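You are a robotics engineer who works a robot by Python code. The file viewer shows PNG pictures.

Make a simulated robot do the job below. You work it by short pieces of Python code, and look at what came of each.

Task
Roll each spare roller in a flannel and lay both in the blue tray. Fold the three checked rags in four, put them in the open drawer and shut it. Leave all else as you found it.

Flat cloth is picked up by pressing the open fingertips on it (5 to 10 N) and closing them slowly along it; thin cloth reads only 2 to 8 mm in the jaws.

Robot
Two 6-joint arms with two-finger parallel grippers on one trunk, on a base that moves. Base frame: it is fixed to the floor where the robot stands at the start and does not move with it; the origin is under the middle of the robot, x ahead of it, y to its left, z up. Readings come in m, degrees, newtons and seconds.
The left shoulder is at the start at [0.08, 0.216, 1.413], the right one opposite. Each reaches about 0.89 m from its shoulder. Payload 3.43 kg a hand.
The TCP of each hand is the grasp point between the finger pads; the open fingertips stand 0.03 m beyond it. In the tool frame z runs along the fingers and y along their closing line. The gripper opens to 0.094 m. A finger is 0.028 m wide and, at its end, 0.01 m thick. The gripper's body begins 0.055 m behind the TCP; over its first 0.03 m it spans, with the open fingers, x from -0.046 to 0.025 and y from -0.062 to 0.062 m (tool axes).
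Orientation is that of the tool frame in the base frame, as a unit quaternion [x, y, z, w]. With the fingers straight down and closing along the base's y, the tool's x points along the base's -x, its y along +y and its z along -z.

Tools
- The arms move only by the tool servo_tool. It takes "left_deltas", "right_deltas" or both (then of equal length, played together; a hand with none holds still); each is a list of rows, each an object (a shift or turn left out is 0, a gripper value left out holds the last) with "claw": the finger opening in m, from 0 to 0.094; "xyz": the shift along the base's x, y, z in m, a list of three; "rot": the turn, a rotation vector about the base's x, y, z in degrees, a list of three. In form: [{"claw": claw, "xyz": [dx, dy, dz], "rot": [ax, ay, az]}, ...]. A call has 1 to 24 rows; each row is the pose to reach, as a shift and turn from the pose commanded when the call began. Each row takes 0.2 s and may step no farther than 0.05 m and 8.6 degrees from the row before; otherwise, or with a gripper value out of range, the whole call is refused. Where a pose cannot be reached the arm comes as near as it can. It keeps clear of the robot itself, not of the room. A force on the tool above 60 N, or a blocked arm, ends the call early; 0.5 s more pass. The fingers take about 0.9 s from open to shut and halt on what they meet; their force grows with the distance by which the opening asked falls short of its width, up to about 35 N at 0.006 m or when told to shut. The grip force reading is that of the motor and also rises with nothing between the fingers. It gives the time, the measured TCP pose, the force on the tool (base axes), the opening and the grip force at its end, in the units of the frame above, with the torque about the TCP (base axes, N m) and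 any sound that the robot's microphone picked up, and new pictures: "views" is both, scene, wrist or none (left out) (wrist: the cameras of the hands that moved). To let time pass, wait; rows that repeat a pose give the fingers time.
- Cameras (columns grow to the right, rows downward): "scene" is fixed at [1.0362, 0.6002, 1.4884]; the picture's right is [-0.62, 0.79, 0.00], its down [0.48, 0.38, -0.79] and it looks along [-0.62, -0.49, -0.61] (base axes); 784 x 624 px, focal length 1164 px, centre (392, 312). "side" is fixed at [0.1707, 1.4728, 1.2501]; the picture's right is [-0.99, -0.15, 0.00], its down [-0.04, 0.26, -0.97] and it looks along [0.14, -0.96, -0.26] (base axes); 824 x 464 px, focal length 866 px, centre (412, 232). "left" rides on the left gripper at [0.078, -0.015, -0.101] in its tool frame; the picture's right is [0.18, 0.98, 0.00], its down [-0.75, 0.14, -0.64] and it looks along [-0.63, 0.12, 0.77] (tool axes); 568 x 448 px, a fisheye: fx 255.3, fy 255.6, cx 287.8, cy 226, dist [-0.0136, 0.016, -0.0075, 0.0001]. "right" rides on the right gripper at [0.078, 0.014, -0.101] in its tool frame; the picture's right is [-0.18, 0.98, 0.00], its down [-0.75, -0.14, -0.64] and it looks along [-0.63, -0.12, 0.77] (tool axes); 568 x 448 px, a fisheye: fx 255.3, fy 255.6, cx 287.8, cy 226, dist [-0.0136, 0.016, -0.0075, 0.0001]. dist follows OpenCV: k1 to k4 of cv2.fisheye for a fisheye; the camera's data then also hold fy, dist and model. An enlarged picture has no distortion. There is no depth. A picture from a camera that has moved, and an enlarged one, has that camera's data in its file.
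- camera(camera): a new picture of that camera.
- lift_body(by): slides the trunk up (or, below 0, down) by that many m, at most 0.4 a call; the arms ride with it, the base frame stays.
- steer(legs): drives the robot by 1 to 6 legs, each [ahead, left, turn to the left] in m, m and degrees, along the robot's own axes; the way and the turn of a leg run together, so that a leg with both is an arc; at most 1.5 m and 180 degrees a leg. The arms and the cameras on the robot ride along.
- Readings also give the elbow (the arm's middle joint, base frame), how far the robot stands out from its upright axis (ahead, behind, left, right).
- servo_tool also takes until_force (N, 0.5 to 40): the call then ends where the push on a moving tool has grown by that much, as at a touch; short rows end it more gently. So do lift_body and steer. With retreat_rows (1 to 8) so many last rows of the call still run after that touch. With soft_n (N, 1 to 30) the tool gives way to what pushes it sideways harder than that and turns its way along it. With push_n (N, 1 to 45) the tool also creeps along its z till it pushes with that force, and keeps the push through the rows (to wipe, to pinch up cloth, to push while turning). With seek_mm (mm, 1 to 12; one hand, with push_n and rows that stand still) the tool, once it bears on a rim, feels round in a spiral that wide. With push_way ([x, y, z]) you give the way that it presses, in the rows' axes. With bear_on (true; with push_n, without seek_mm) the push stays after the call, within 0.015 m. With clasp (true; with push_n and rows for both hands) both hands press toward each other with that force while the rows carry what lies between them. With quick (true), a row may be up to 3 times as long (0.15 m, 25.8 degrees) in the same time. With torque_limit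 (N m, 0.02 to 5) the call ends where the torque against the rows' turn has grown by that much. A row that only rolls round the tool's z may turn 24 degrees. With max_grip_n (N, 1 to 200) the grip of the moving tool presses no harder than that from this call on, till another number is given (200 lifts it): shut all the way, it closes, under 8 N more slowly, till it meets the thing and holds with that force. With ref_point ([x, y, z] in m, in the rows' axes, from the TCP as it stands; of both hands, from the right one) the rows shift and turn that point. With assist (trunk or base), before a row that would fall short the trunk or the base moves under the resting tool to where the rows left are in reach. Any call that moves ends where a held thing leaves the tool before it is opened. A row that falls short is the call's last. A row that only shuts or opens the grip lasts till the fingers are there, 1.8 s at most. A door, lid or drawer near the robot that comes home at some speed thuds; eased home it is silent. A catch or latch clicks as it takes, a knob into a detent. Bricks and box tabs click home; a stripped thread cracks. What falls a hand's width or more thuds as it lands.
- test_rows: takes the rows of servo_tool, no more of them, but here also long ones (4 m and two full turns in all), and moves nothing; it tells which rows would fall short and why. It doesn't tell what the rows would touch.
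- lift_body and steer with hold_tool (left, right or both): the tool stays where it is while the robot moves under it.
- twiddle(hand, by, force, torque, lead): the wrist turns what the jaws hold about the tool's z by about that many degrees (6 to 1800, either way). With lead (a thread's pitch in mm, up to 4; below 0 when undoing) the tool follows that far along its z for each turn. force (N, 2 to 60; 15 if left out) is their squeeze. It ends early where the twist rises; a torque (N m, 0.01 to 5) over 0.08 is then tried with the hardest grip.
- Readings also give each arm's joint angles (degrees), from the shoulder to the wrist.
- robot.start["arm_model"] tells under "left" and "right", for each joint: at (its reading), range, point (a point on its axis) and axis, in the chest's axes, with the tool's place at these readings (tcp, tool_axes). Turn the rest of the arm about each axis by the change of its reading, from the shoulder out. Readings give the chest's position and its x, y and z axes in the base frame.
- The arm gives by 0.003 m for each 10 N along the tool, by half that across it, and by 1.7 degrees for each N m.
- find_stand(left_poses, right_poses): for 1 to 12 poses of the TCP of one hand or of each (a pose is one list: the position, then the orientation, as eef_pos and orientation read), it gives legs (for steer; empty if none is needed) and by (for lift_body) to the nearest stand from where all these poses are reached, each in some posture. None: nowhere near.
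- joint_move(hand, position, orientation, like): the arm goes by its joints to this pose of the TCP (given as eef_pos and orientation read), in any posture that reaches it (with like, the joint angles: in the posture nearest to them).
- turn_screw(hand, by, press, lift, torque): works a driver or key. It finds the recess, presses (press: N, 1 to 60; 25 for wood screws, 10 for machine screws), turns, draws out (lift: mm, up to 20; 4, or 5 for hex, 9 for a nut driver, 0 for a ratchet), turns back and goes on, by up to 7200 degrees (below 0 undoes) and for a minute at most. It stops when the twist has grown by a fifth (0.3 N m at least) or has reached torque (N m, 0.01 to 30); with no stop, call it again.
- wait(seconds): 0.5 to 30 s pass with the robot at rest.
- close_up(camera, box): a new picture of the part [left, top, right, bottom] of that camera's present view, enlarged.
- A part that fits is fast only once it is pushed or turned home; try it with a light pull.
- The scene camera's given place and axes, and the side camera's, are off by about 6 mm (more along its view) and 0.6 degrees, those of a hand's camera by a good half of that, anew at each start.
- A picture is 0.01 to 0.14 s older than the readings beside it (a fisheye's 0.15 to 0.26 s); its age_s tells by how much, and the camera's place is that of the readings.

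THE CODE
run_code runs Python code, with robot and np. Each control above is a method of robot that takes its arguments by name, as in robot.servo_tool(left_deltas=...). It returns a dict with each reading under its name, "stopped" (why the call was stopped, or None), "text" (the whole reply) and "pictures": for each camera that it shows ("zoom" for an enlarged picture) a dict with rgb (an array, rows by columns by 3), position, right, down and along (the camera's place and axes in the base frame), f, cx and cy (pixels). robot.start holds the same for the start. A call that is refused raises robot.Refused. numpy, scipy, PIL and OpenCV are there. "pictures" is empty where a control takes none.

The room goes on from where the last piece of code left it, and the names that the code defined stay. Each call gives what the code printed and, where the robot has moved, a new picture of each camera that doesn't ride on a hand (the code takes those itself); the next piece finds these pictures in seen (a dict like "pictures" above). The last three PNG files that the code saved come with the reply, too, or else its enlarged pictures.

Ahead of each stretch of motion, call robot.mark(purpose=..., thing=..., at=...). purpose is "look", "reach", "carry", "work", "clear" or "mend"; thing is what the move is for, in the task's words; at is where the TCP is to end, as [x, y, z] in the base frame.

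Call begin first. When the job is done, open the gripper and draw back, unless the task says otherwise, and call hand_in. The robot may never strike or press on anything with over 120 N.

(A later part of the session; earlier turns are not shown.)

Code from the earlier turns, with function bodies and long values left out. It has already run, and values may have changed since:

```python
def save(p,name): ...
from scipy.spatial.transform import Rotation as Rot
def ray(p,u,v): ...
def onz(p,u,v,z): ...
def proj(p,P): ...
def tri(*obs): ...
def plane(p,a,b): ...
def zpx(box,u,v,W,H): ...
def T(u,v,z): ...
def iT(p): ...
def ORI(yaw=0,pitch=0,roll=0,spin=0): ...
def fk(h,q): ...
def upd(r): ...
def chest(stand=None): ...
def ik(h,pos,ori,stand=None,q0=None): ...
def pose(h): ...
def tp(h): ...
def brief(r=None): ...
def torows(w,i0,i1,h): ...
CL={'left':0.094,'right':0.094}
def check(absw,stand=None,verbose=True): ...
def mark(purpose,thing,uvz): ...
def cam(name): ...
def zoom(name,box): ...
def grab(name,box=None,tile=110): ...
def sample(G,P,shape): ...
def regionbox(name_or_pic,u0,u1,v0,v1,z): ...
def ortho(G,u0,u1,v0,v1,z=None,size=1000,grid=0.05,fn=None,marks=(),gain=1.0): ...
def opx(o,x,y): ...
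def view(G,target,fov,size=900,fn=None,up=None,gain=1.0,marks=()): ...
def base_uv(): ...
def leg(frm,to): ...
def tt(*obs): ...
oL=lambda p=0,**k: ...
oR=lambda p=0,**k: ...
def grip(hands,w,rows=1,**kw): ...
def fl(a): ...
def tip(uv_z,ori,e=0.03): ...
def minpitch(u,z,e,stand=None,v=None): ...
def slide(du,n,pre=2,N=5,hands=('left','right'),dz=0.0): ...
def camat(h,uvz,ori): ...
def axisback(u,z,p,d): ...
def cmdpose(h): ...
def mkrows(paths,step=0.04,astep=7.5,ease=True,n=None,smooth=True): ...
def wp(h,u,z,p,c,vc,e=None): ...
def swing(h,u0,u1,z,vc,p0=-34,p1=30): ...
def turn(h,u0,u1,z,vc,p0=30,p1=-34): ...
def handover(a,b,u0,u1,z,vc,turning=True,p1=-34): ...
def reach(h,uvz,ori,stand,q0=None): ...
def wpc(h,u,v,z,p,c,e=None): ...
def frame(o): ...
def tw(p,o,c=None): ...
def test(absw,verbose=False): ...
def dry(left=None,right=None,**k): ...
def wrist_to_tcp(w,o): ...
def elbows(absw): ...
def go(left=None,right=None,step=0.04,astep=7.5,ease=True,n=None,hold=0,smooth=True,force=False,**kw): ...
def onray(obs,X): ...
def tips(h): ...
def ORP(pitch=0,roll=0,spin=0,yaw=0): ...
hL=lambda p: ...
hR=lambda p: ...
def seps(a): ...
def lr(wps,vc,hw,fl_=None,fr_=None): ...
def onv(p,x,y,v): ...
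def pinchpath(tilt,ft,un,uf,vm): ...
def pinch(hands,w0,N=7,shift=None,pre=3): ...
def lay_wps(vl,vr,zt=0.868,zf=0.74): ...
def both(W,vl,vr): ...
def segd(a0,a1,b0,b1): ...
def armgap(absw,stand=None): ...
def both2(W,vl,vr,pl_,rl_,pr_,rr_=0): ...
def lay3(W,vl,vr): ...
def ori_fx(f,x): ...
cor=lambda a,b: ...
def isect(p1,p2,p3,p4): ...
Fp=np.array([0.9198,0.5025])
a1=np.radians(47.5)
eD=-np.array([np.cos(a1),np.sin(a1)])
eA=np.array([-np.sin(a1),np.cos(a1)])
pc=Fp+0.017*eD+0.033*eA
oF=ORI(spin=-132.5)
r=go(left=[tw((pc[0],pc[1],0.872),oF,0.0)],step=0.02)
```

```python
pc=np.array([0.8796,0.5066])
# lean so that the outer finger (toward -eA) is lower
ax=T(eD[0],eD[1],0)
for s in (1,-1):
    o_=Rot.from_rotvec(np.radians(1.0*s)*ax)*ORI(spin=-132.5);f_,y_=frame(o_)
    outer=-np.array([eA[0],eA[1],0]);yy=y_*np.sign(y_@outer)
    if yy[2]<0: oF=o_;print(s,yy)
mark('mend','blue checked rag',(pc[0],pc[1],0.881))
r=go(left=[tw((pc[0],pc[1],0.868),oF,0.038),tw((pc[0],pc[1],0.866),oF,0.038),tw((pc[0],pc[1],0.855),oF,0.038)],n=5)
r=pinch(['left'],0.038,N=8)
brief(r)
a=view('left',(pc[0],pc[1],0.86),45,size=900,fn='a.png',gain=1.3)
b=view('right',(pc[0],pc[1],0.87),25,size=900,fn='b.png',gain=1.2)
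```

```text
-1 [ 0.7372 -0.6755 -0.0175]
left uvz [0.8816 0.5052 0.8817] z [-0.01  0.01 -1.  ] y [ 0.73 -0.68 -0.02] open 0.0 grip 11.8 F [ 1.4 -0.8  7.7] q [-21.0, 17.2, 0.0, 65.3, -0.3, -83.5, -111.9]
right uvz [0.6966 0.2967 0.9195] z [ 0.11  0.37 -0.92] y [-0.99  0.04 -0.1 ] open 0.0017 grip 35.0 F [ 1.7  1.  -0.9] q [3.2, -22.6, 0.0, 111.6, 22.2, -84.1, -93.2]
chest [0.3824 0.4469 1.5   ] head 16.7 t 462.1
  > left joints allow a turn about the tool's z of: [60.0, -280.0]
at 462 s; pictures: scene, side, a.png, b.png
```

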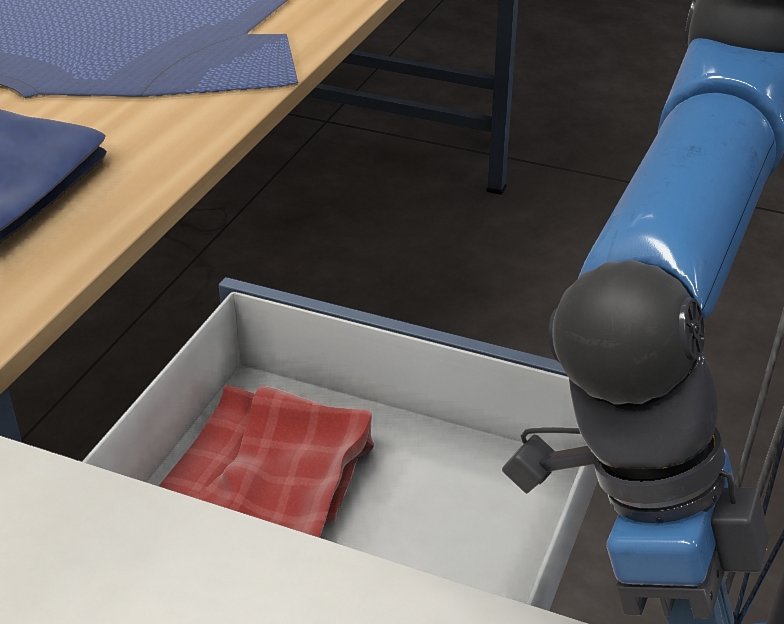

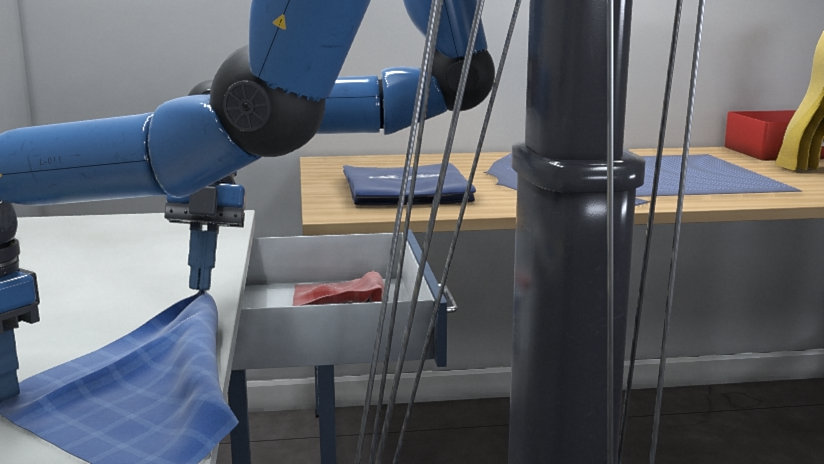

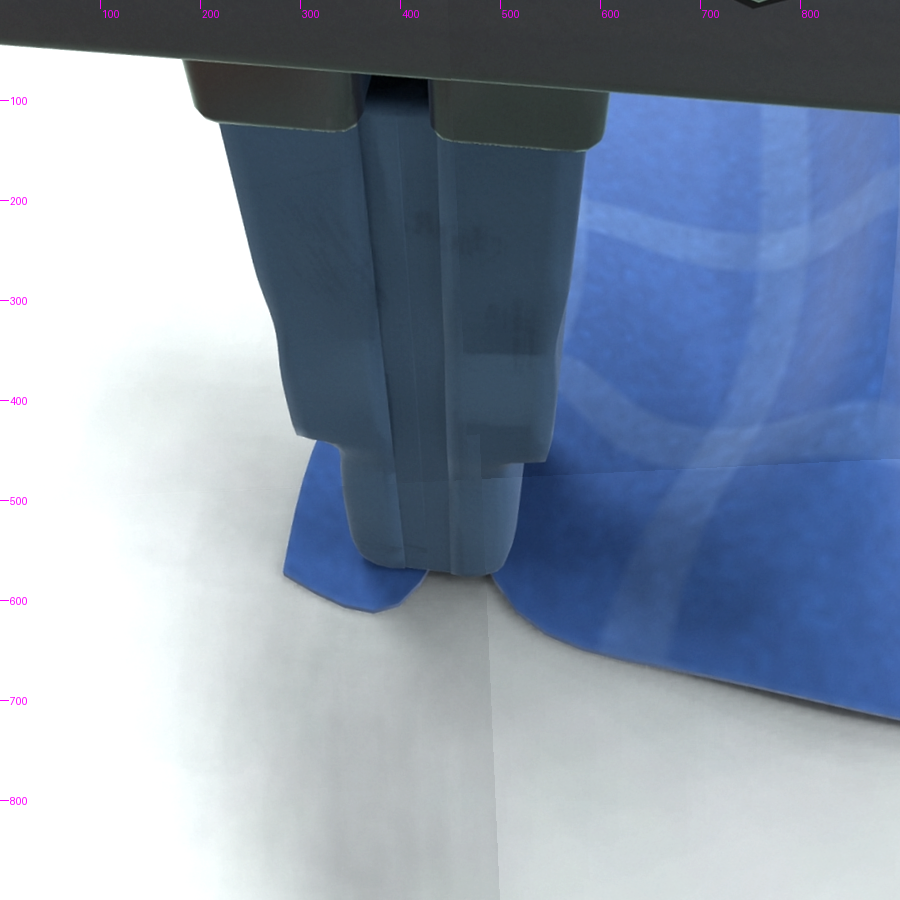

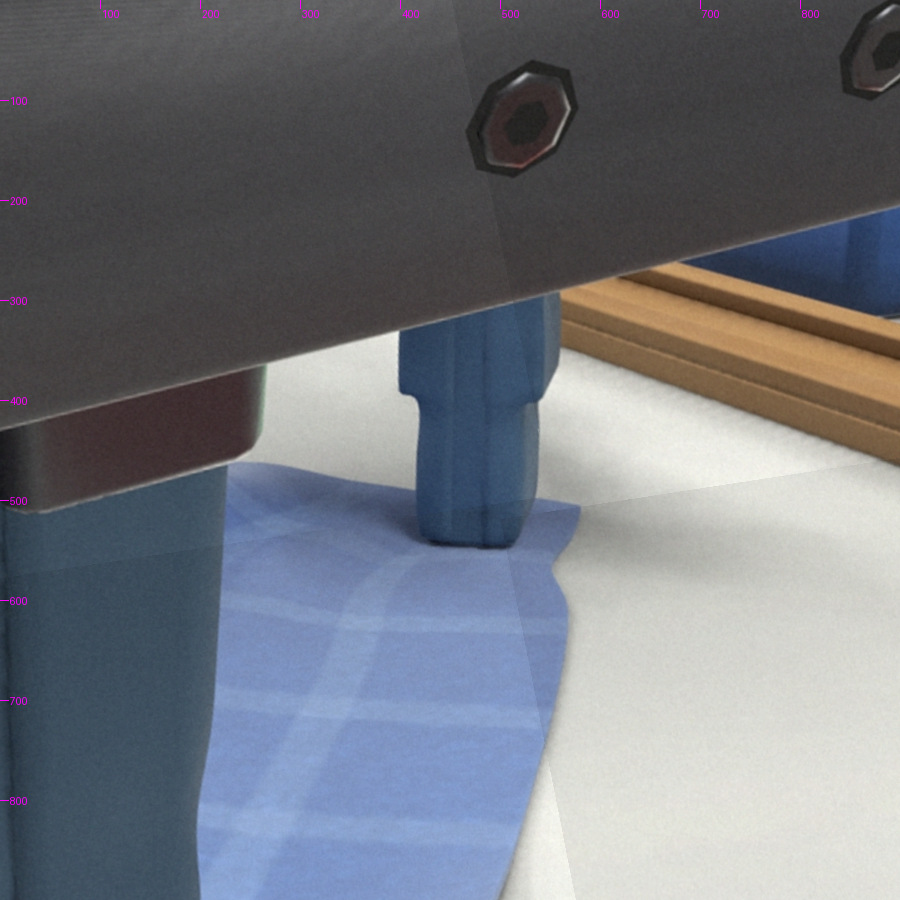

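```python
mark('mend','blue checked rag',(0.887,0.505,0.90))
rows=[{'claw':w} for w in (0.012,0.022,0.032,0.036,0.036)]
r=upd(robot.servo_tool(left_deltas=rows,push_n=5));CL['left']=0.036
oF=ORI(spin=-132.5)
r=go(left=[tw((0.8816,0.5052,0.866),oF,0.036),tw((0.886,0.503,0.874),oF,0.05)],n=3)
brief(r)
o=ortho('left',0.82,0.96,0.44,0.58,z=0.853,fn='a.png',grid=0.01,gain=1.3)
```

```text
left uvz [0.8858 0.5033 0.9037] z [-0.01  0.   -1.  ] y [ 0.73 -0.68 -0.  ] open 0.0502 grip 0.0 F [-0.5  0.5 -1.9] q [-20.9, 16.6, 0.0, 70.3, 0.1, -87.2, -112.1]
right uvz [0.6973 0.2967 0.9194] z [ 0.11  0.37 -0.92] y [-0.99  0.04 -0.1 ] open 0.0017 grip 35.3 F [ 2.2  1.4 -0.5] q [3.2, -22.6, 0.0, 111.6, 22.2, -84.1, -93.2]
chest [0.3834 0.447  1.4999] head 16.7 t 465.2
  > left joints allow a turn about the tool's z of: [60.0, -280.0]
at 465 s; pictures: scene, side, a.png
```

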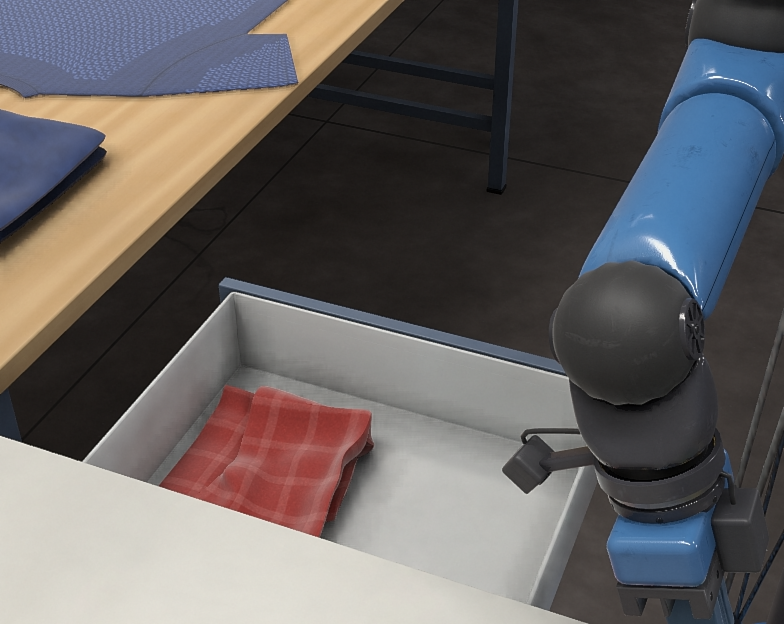

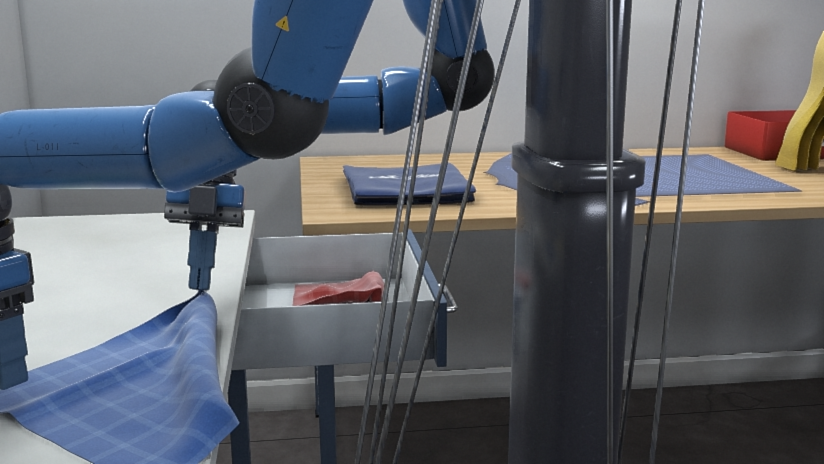

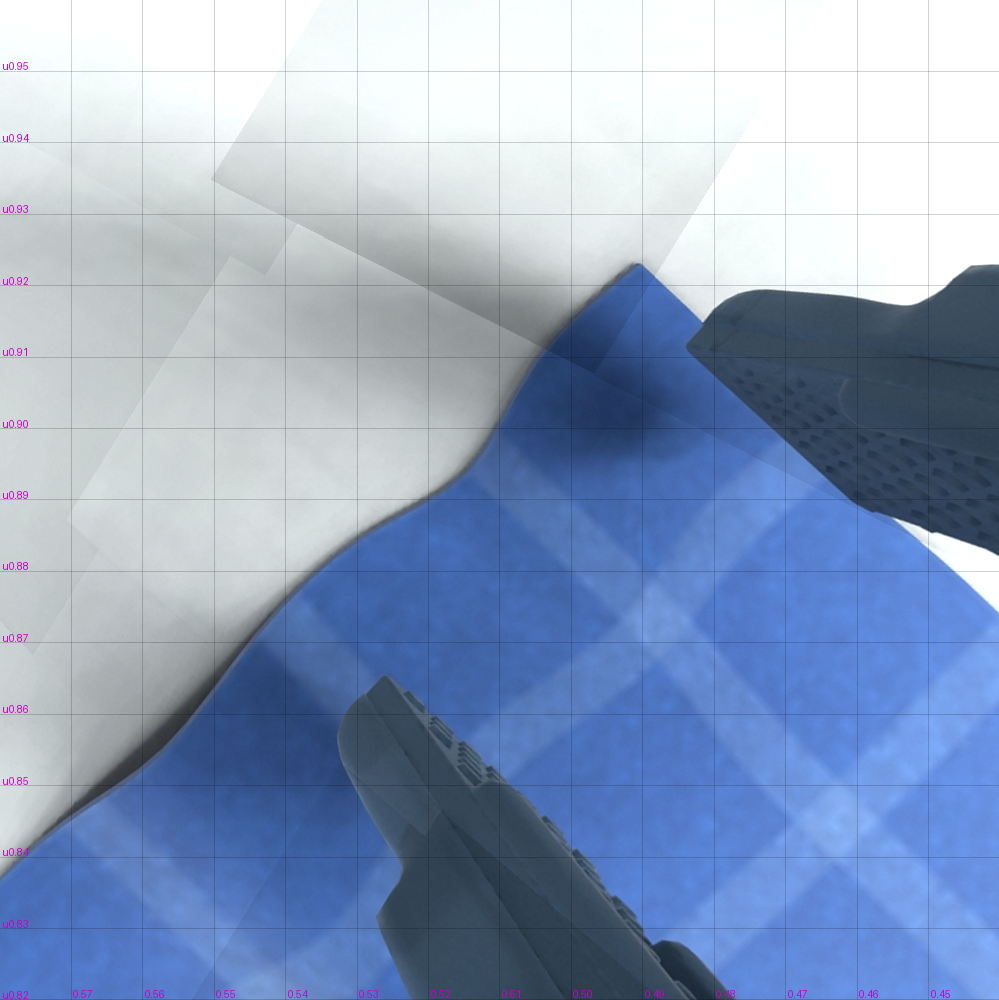

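```python
Fp=np.array([0.923,0.4905]);pc=Fp+0.0295*eA+0.014*eD;print(pc)
mark('mend','blue checked rag',(pc[0],pc[1],0.881))
r=go(left=[tw((pc[0],pc[1],0.864),oF,0.046),tw((pc[0],pc[1],0.855),oF,0.046)],n=3)
rows=[{'xyz':[0,0,-0.002]},{'xyz':[0,0,-0.004]},{'xyz':[0,0,-0.004]}]+[{'claw':w,'xyz':[0,0,-0.004]} for w in (0.040,0.034,0.028)]
r=upd(robot.servo_tool(left_deltas=rows,push_n=6,max_grip_n=200));CL['left']=0.028
brief(r)
a=view('left',(pc[0],pc[1],0.86),45,size=900,fn='a.png',gain=1.3)
b=view('right',(pc[0],pc[1],0.87),25,size=900,fn='b.png',gain=1.2)
```

```text
[0.8918 0.5001]
left uvz [0.892  0.4999 0.8816] z [ 0.  0. -1.] y [ 0.74 -0.67  0.  ] open 0.0281 grip 0.1 F [-1.9  0.4  8.6] q [-21.1, 18.6, 0.0, 63.2, -0.2, -81.6, -111.5]
right uvz [0.6966 0.2968 0.9195] z [ 0.11  0.37 -0.92] y [-0.99  0.04 -0.1 ] open 0.0017 grip 35.3 F [ 1.8  1.7 -0.4] q [3.2, -22.6, 0.0, 111.6, 22.2, -84.1, -93.2]
chest [0.3823 0.4471 1.5   ] head 16.7 t 469.1
  > left joints allow a turn about the tool's z of: [60.0, -280.0]
at 469 s; pictures: scene, side, a.png, b.png
```

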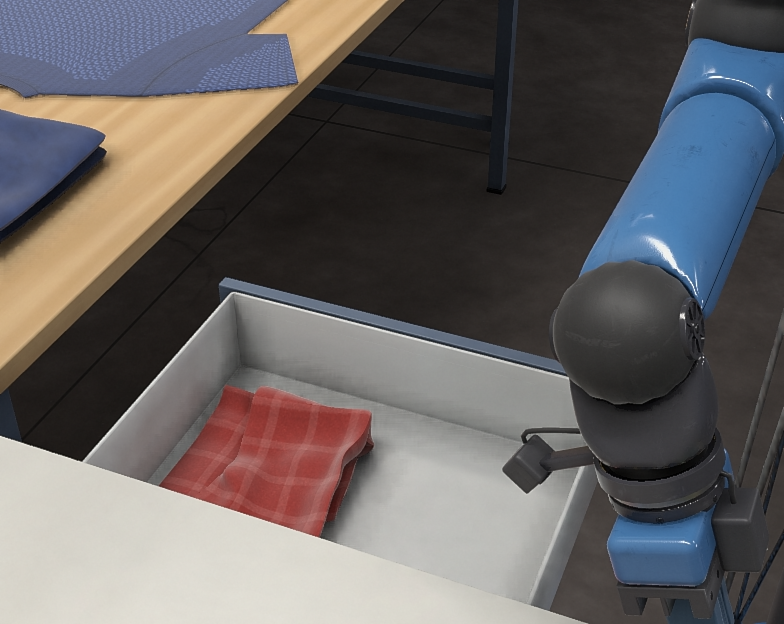

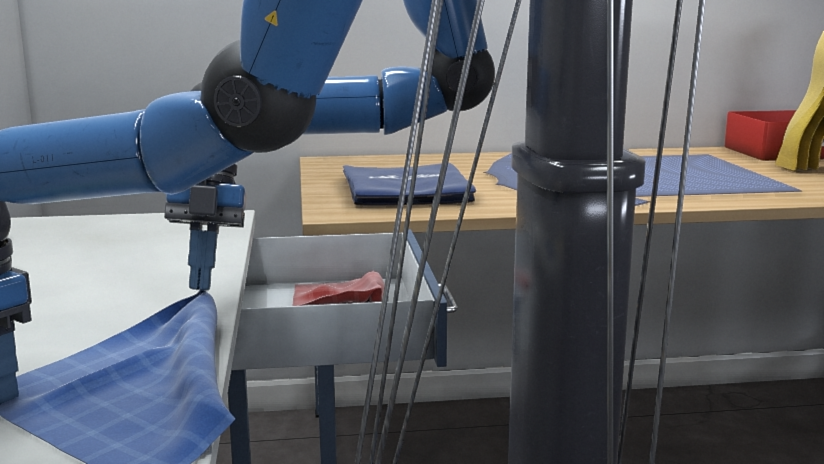

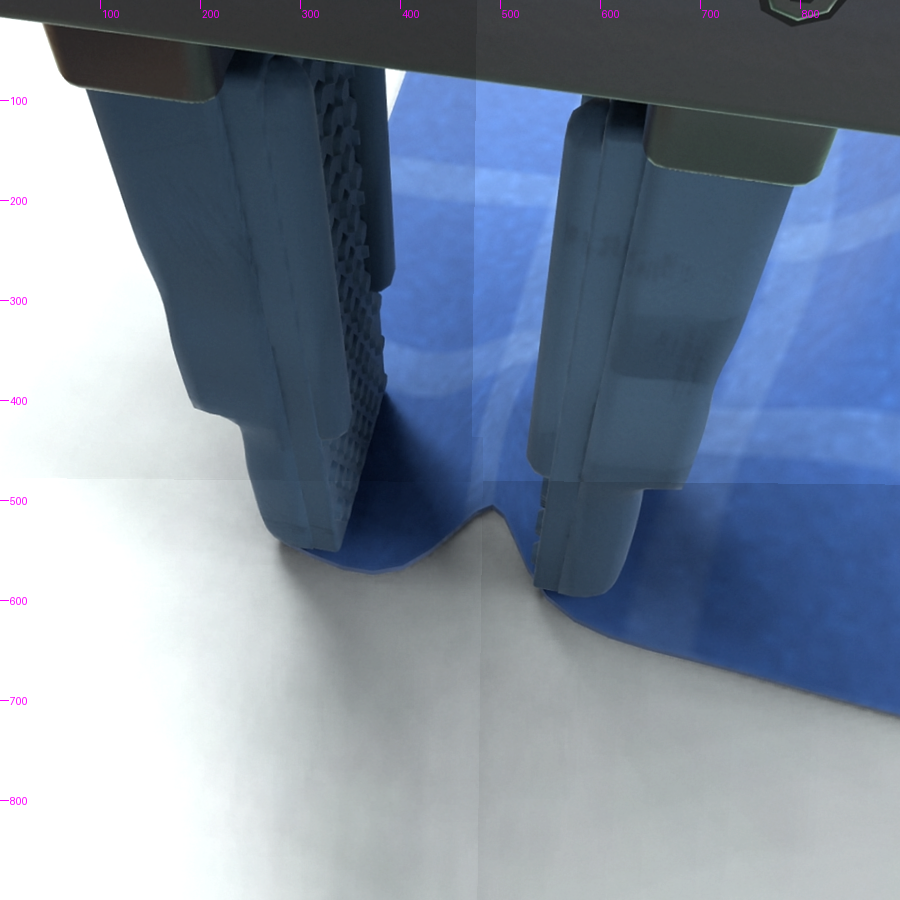

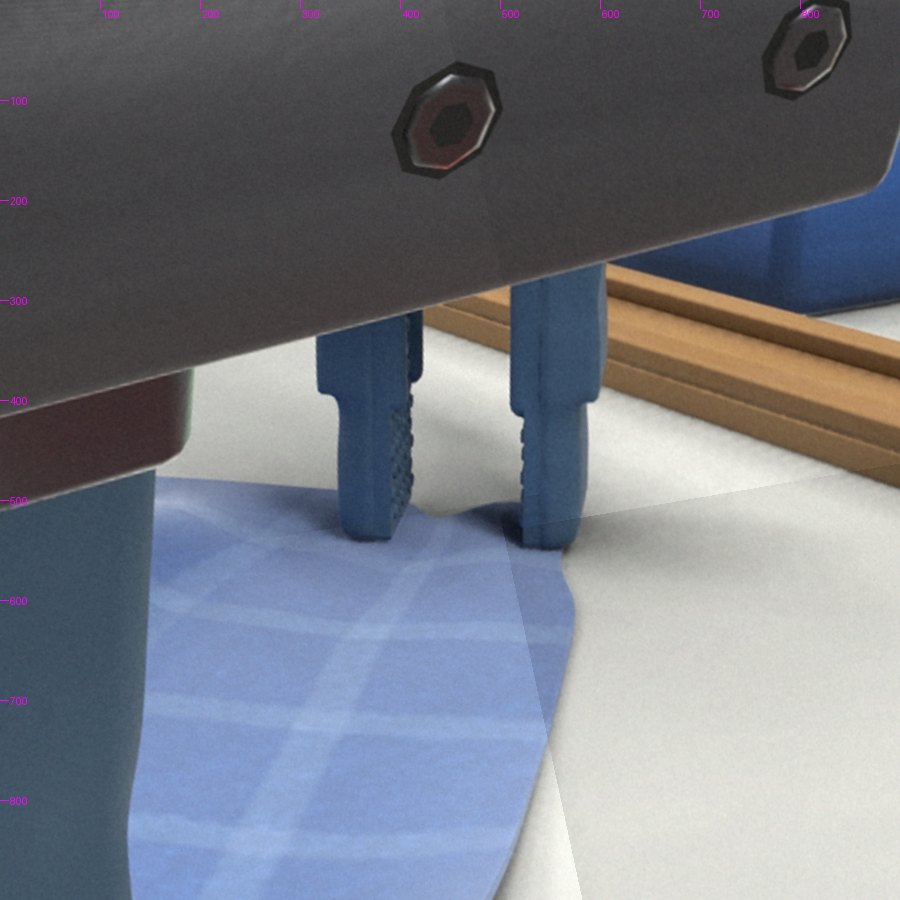

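```python
rows=[{'claw':w} for w in (0.038,0.048,0.056,0.056)]
r=upd(robot.servo_tool(left_deltas=rows,push_n=5));CL['left']=0.056
pc2=pc+0.011*eA
r=go(left=[tw((pc[0],pc[1],0.863),oF,0.056),tw((pc2[0],pc2[1],0.870),oF,0.072)],n=3)
brief(r)
o=ortho('left',0.82,0.96,0.44,0.58,z=0.853,fn='a.png',grid=0.01,gain=1.3)
```

```text
left uvz [0.883  0.5075 0.8988] z [-0. -0. -1.] y [ 0.74 -0.67 -0.  ] open 0.0722 grip 0.1 F [ 0.1 -0.7 -1.1] q [-20.5, 15.8, 0.0, 70.5, 0.1, -86.3, -112.2]
right uvz [0.697  0.2969 0.9195] z [ 0.11  0.37 -0.92] y [-0.99  0.04 -0.1 ] open 0.0017 grip 34.8 F [ 2.   1.7 -0.7] q [3.2, -22.6, 0.0, 111.6, 22.2, -84.1, -93.2]
chest [0.3831 0.4472 1.4999] head 16.7 t 471.9
  > left joints allow a turn about the tool's z of: [60.0, -280.0]
at 472 s; pictures: scene, side, a.png
```

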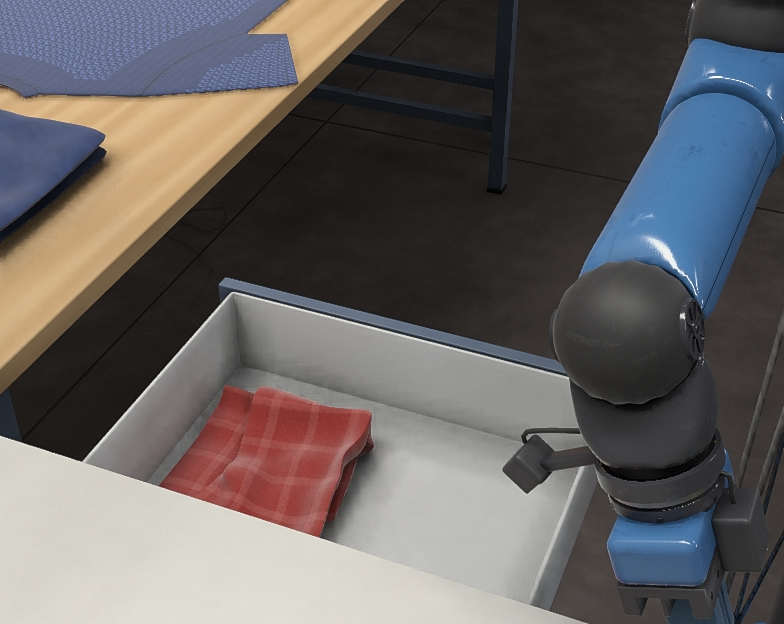

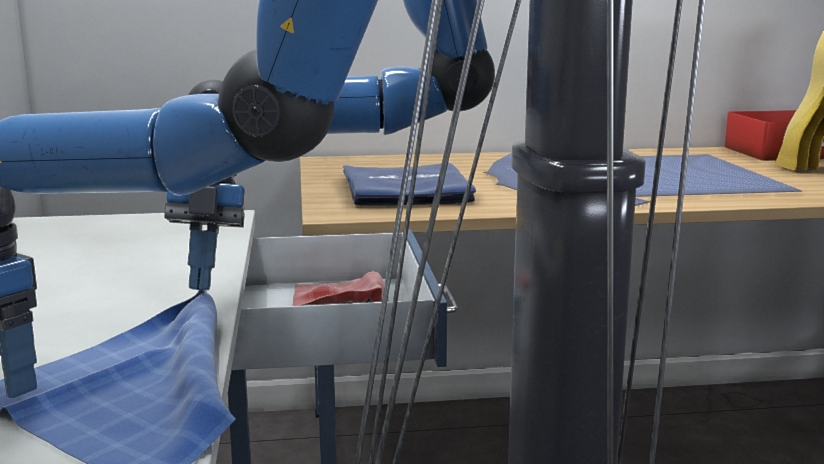

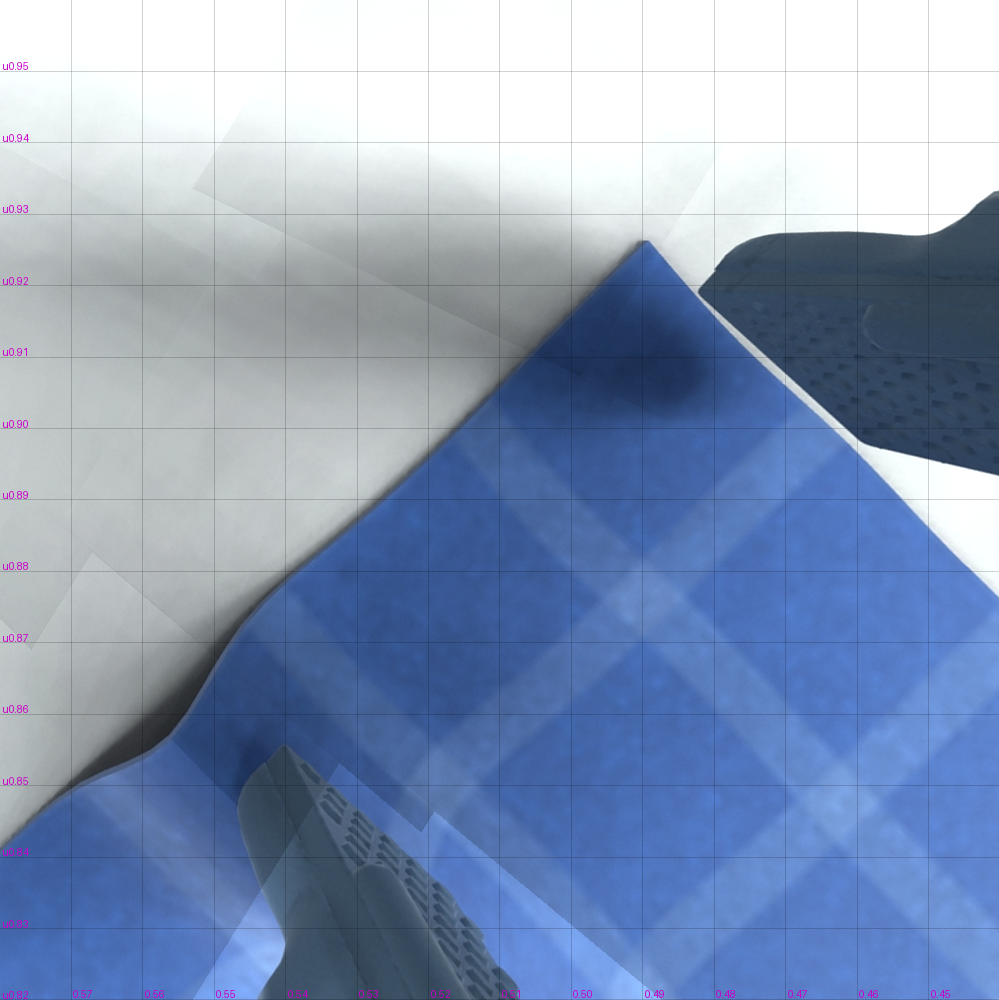

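```python
Fp=np.array([0.9262,0.4895]);pc=Fp+0.0405*eA+0.015*eD;print(pc)
mark('mend','blue checked rag',(pc[0],pc[1],0.881))
r=go(left=[tw((pc[0],pc[1],0.863),oF,0.071),tw((pc[0],pc[1],0.855),oF,0.071)],n=3)
rows=[{'xyz':[0,0,-0.002]},{'xyz':[0,0,-0.004]},{'xyz':[0,0,-0.004]}]+[{'claw':w,'xyz':[0,0,-0.004]} for w in (0.063,0.055,0.047)]
r=upd(robot.servo_tool(left_deltas=rows,push_n=6,max_grip_n=200));CL['left']=0.047
brief(r)
a=view('left',(pc[0],pc[1],0.86),50,size=900,fn='a.png',gain=1.3)
b=view('right',(pc[0],pc[1],0.87),25,size=900,fn='b.png',gain=1.2)
```

```text
[0.8862 0.5058]
left uvz [0.8865 0.5054 0.8816] z [ 0.01  0.01 -1.  ] y [ 0.74 -0.67  0.  ] open 0.0464 grip 0.0 F [-0.6 -0.2  6.2] q [-20.8, 17.2, 0.0, 65.3, -0.4, -82.2, -111.9]
right uvz [0.6966 0.2966 0.9195] z [ 0.11  0.37 -0.92] y [-0.99  0.04 -0.1 ] open 0.0017 grip 34.8 F [ 2.5  1.9 -1. ] q [3.2, -22.6, 0.0, 111.6, 22.2, -84.1, -93.2]
chest [0.3823 0.4468 1.5   ] head 16.7 t 475.5
  > left joints allow a turn about the tool's z of: [60.0, -280.0]
at 476 s; pictures: scene, side, a.png, b.png
```

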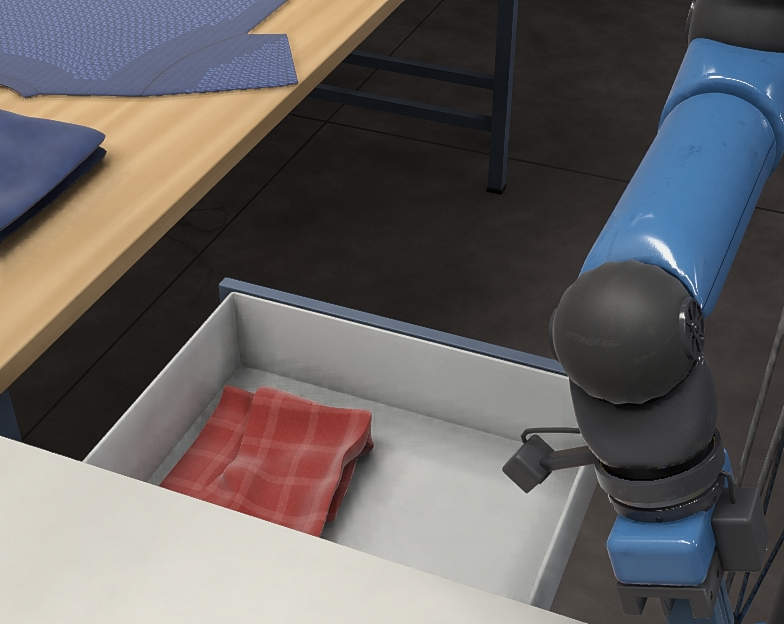

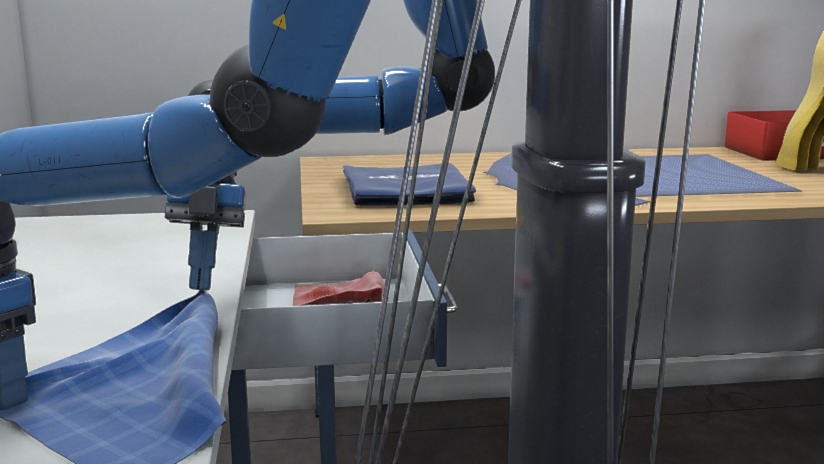

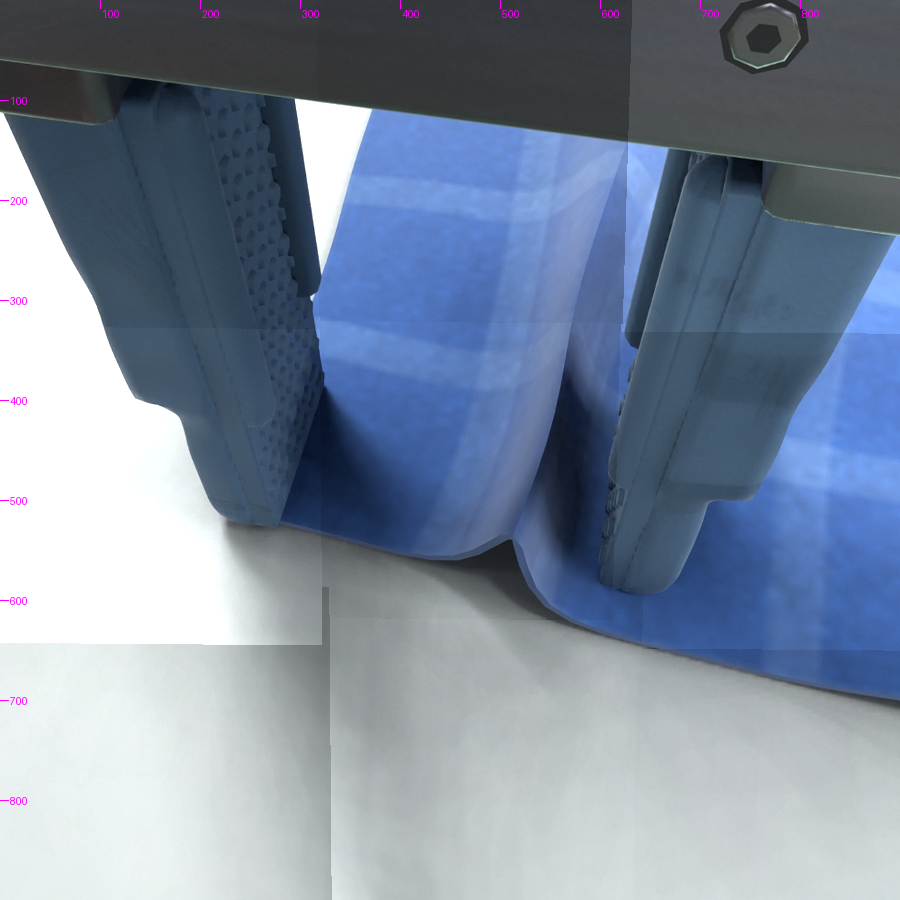

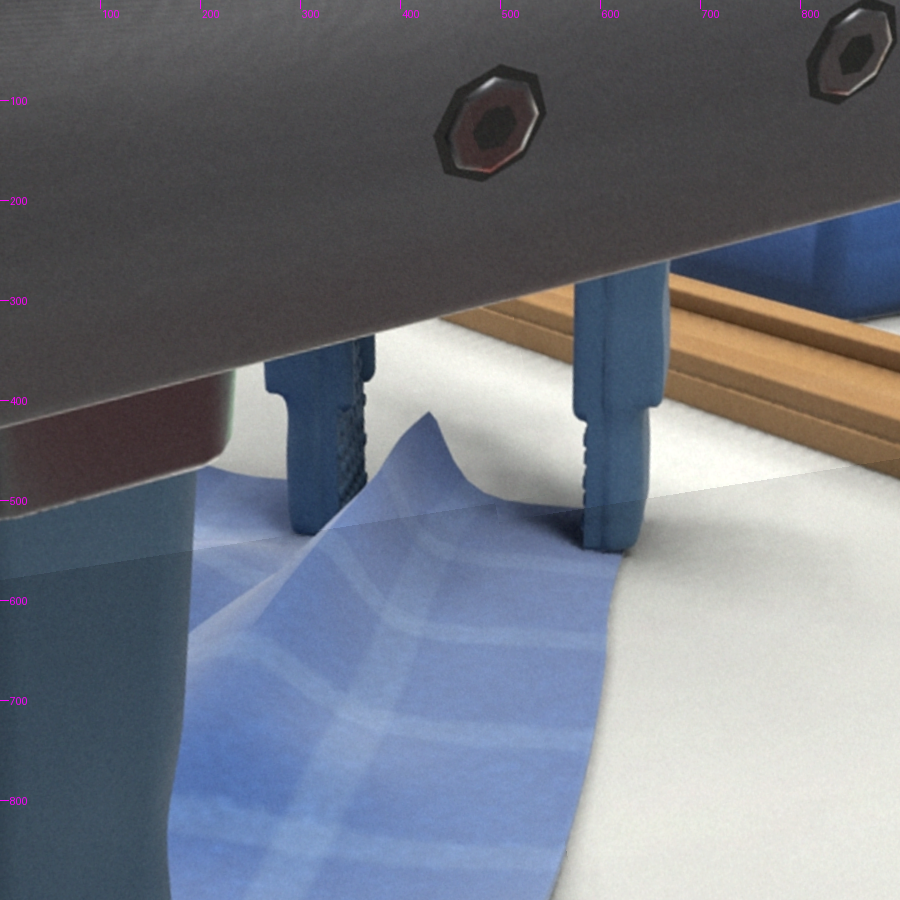

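```python
rows=[{'claw':w} for w in (0.039,0.031,0.023,0.015,0.0,0.0,0.0)]
r=upd(robot.servo_tool(left_deltas=rows,push_n=6,max_grip_n=200));CL['left']=0.0
brief(r)
a=view('left',(pc[0],pc[1],0.86),50,size=900,fn='a.png',gain=1.3)
b=view('right',(pc[0],pc[1],0.87),30,size=900,fn='b.png',gain=1.2)
```

```text
left uvz [0.8865 0.5057 0.8816] z [ 0. -0. -1.] y [ 0.74 -0.67  0.  ] open 0.0029 grip 6.7 F [-2.1  0.3  6.2] q [-20.6, 17.2, 0.0, 65.2, -0.1, -82.2, -112.0]
right uvz [0.6964 0.2968 0.9196] z [ 0.11  0.37 -0.92] y [-0.99  0.04 -0.1 ] open 0.0017 grip 34.9 F [ 2.5  2.  -1. ] q [3.2, -22.6, 0.0, 111.6, 22.2, -84.1, -93.2]
chest [0.3819 0.4471 1.5   ] head 16.7 t 483.9
  > left joints allow a turn about the tool's z of: [60.0, -280.0]
at 484 s; pictures: scene, side, a.png, b.png
```

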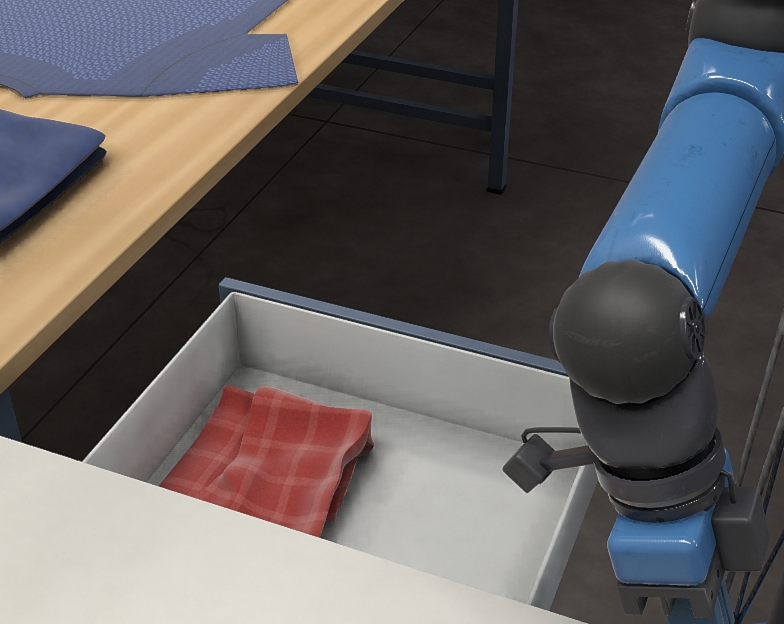

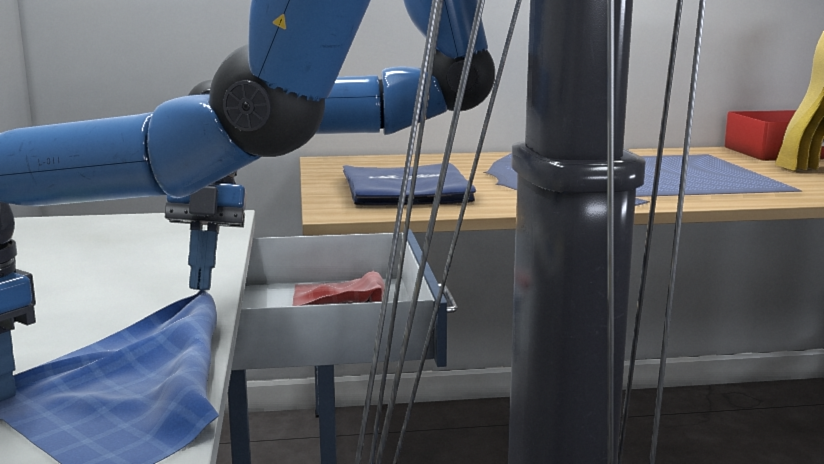

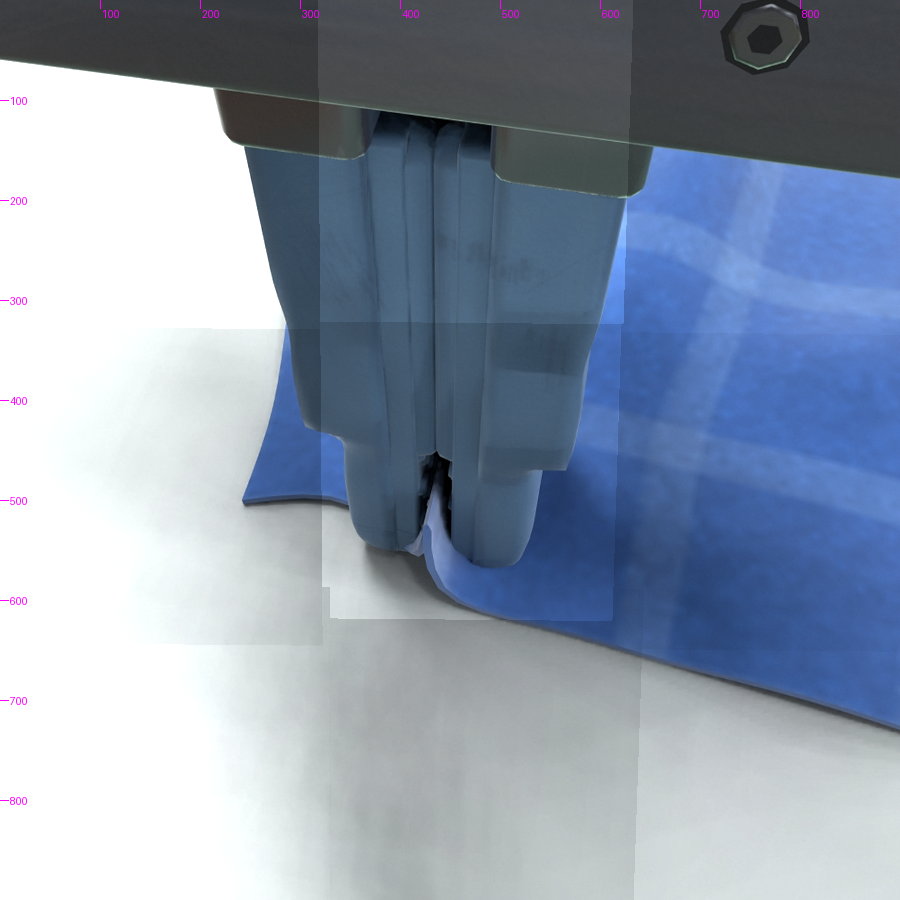

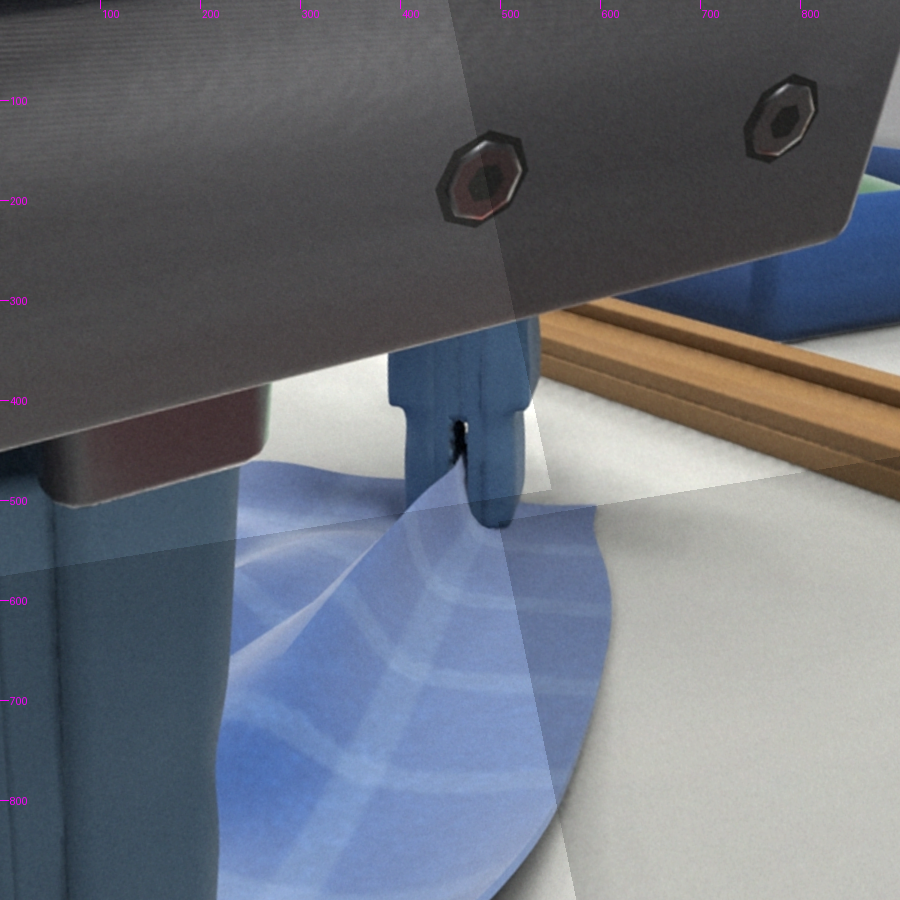

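```python
print(r['text'][:900])
mark('carry','blue checked rag',(pc[0],pc[1],0.89))
r=upd(robot.servo_tool(left_deltas=[{'claw':0.0,'xyz':[0,0,0.004]},{'claw':0.0,'xyz':[0,0,0.007]},{'claw':0.0,'xyz':[0,0,0.008]}]))
brief(r)
```

```text
clock: 483.9
left_eef_pos: [0.7102, 0.7329, 0.8816]
left_orientation: [0.849, 0.528, 0.002, 0.001]
left_contact_force: [-2.1, -0.3, 6.2]
left_mean force: [-1.68, -0.07, 6.11]
left_torque: [0.12, -0.27, 0.03]
left_opening: 0.0029
left_grip_force: 6.7
left_joint angles: [-20.6, 17.2, 0.0, 65.2, -0.1, -82.2, -112.0]
left_elbow: [0.401, 0.755, 1.165]
right_eef_pos: [0.5859, 0.4793, 0.9196]
right_orientation: [0.778, -0.596, -0.119, -0.156]
right_contact_force: [1.9, 2.6, -1.0]
right_mean force: [1.9, 2.68, -0.98]
right_torque: [-0.49, 0.32, 0.09]
right_opening: 0.0017
right_grip_force: 34.9
right_joint angles: [3.2, -22.6, 0.0, 111.6, 22.2, -84.1, -93.2]
right_elbow: [0.278, 0.328, 1.151]
left joints allow a turn about the tool's z of: [60.0, -280.0]
trunk travel left (down, up): [-0.832, 0.008]
robot x, y, heading: [0.2408, 0.5377, 16.7]
stands out: [0.57, 0.41, 0.36, 0.38]
chest position: 
left uvz [0.8856 0.506  0.8868] z [ 0. -0. -1.] y [ 0.74 -0.67  0.  ] open 0.0029 grip 6.7 F [-0.8 -1.7 -1.4] q [-20.6, 16.7, 0.0, 66.9, 0.0, -83.5, -112.0]
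right uvz [0.6969 0.2968 0.9196] z [ 0.11  0.37 -0.92] y [-0.99  0.04 -0.1 ] open 0.0017 grip 35.3 F [ 2.2  2.3 -1.1] q [3.2, -22.6, 0.0, 111.7, 22.2, -84.1, -93.2]
chest [0.3827 0.447  1.4999] head 16.7 t 484.7
  > left joints allow a turn about the tool's z of: [60.0, -280.0]
at 485 s; pictures: scene, side
```

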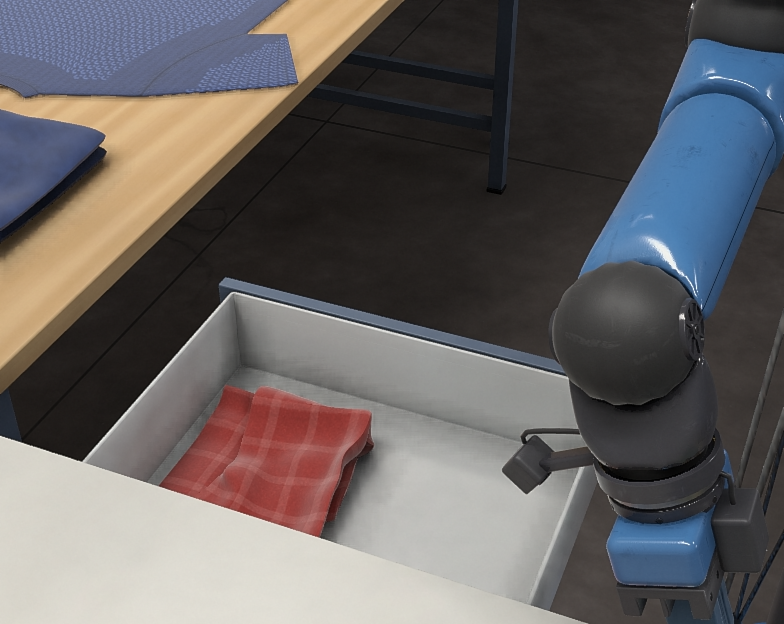

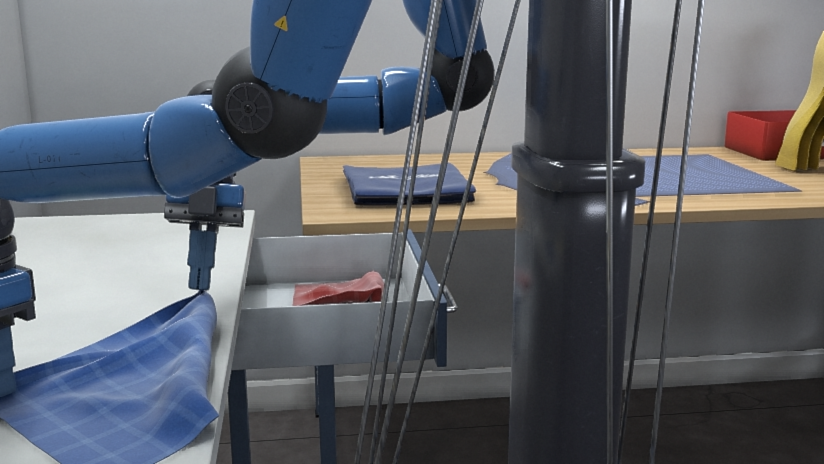

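```python
print(tips('left'),tips('right'))
WL=[];WR=[]
for (cu,cv,ang,zl,zr,hw,pl_,pr_,rl,sp) in [(0.805,0.425,52,0.93,0.98,0.134,4,10,18,-127),(0.85,0.47,70,1.04,1.10,0.134,15,20,10,-110),(0.905,0.52,90,1.135,1.195,0.136,27,31,4,-90)]:
    d=np.array([np.cos(np.radians(ang)),np.sin(np.radians(ang))])*hw
    WL.append(tw((cu+d[0],cv+d[1],zl),ORI(pitch=pl_,spin=sp)))
    WR.append(tw((cu-d[0],cv-d[1],zr),ORI(pitch=pr_,roll=rl,spin=90-(90-ang)*0.5)))
absw=mkrows({'left':WL,'right':WR},0.035,7.5,True,None,True);print(test(absw)['text']);print(armgap(absw))
print([round(float(np.linalg.norm((a[0]+0.03*frame(a[1])[0])-(b[0]+0.03*frame(b[1])[0]))),3) for a,b in zip(absw['left'],absw['right'])])
```

```text
[0.8858 0.506  0.8568] [0.7    0.3079 0.8919]
every row is in reach
[0.281, 0.281, 0.279, 0.275, 0.272, 0.27, 0.269, 0.268, 0.268, 0.269, 0.27, 0.273, 0.275]
[0.274, 0.274, 0.273, 0.273, 0.272, 0.272, 0.273, 0.274, 0.275, 0.275, 0.276, 0.277, 0.279]
at 485 s; pictures: scene, side
```

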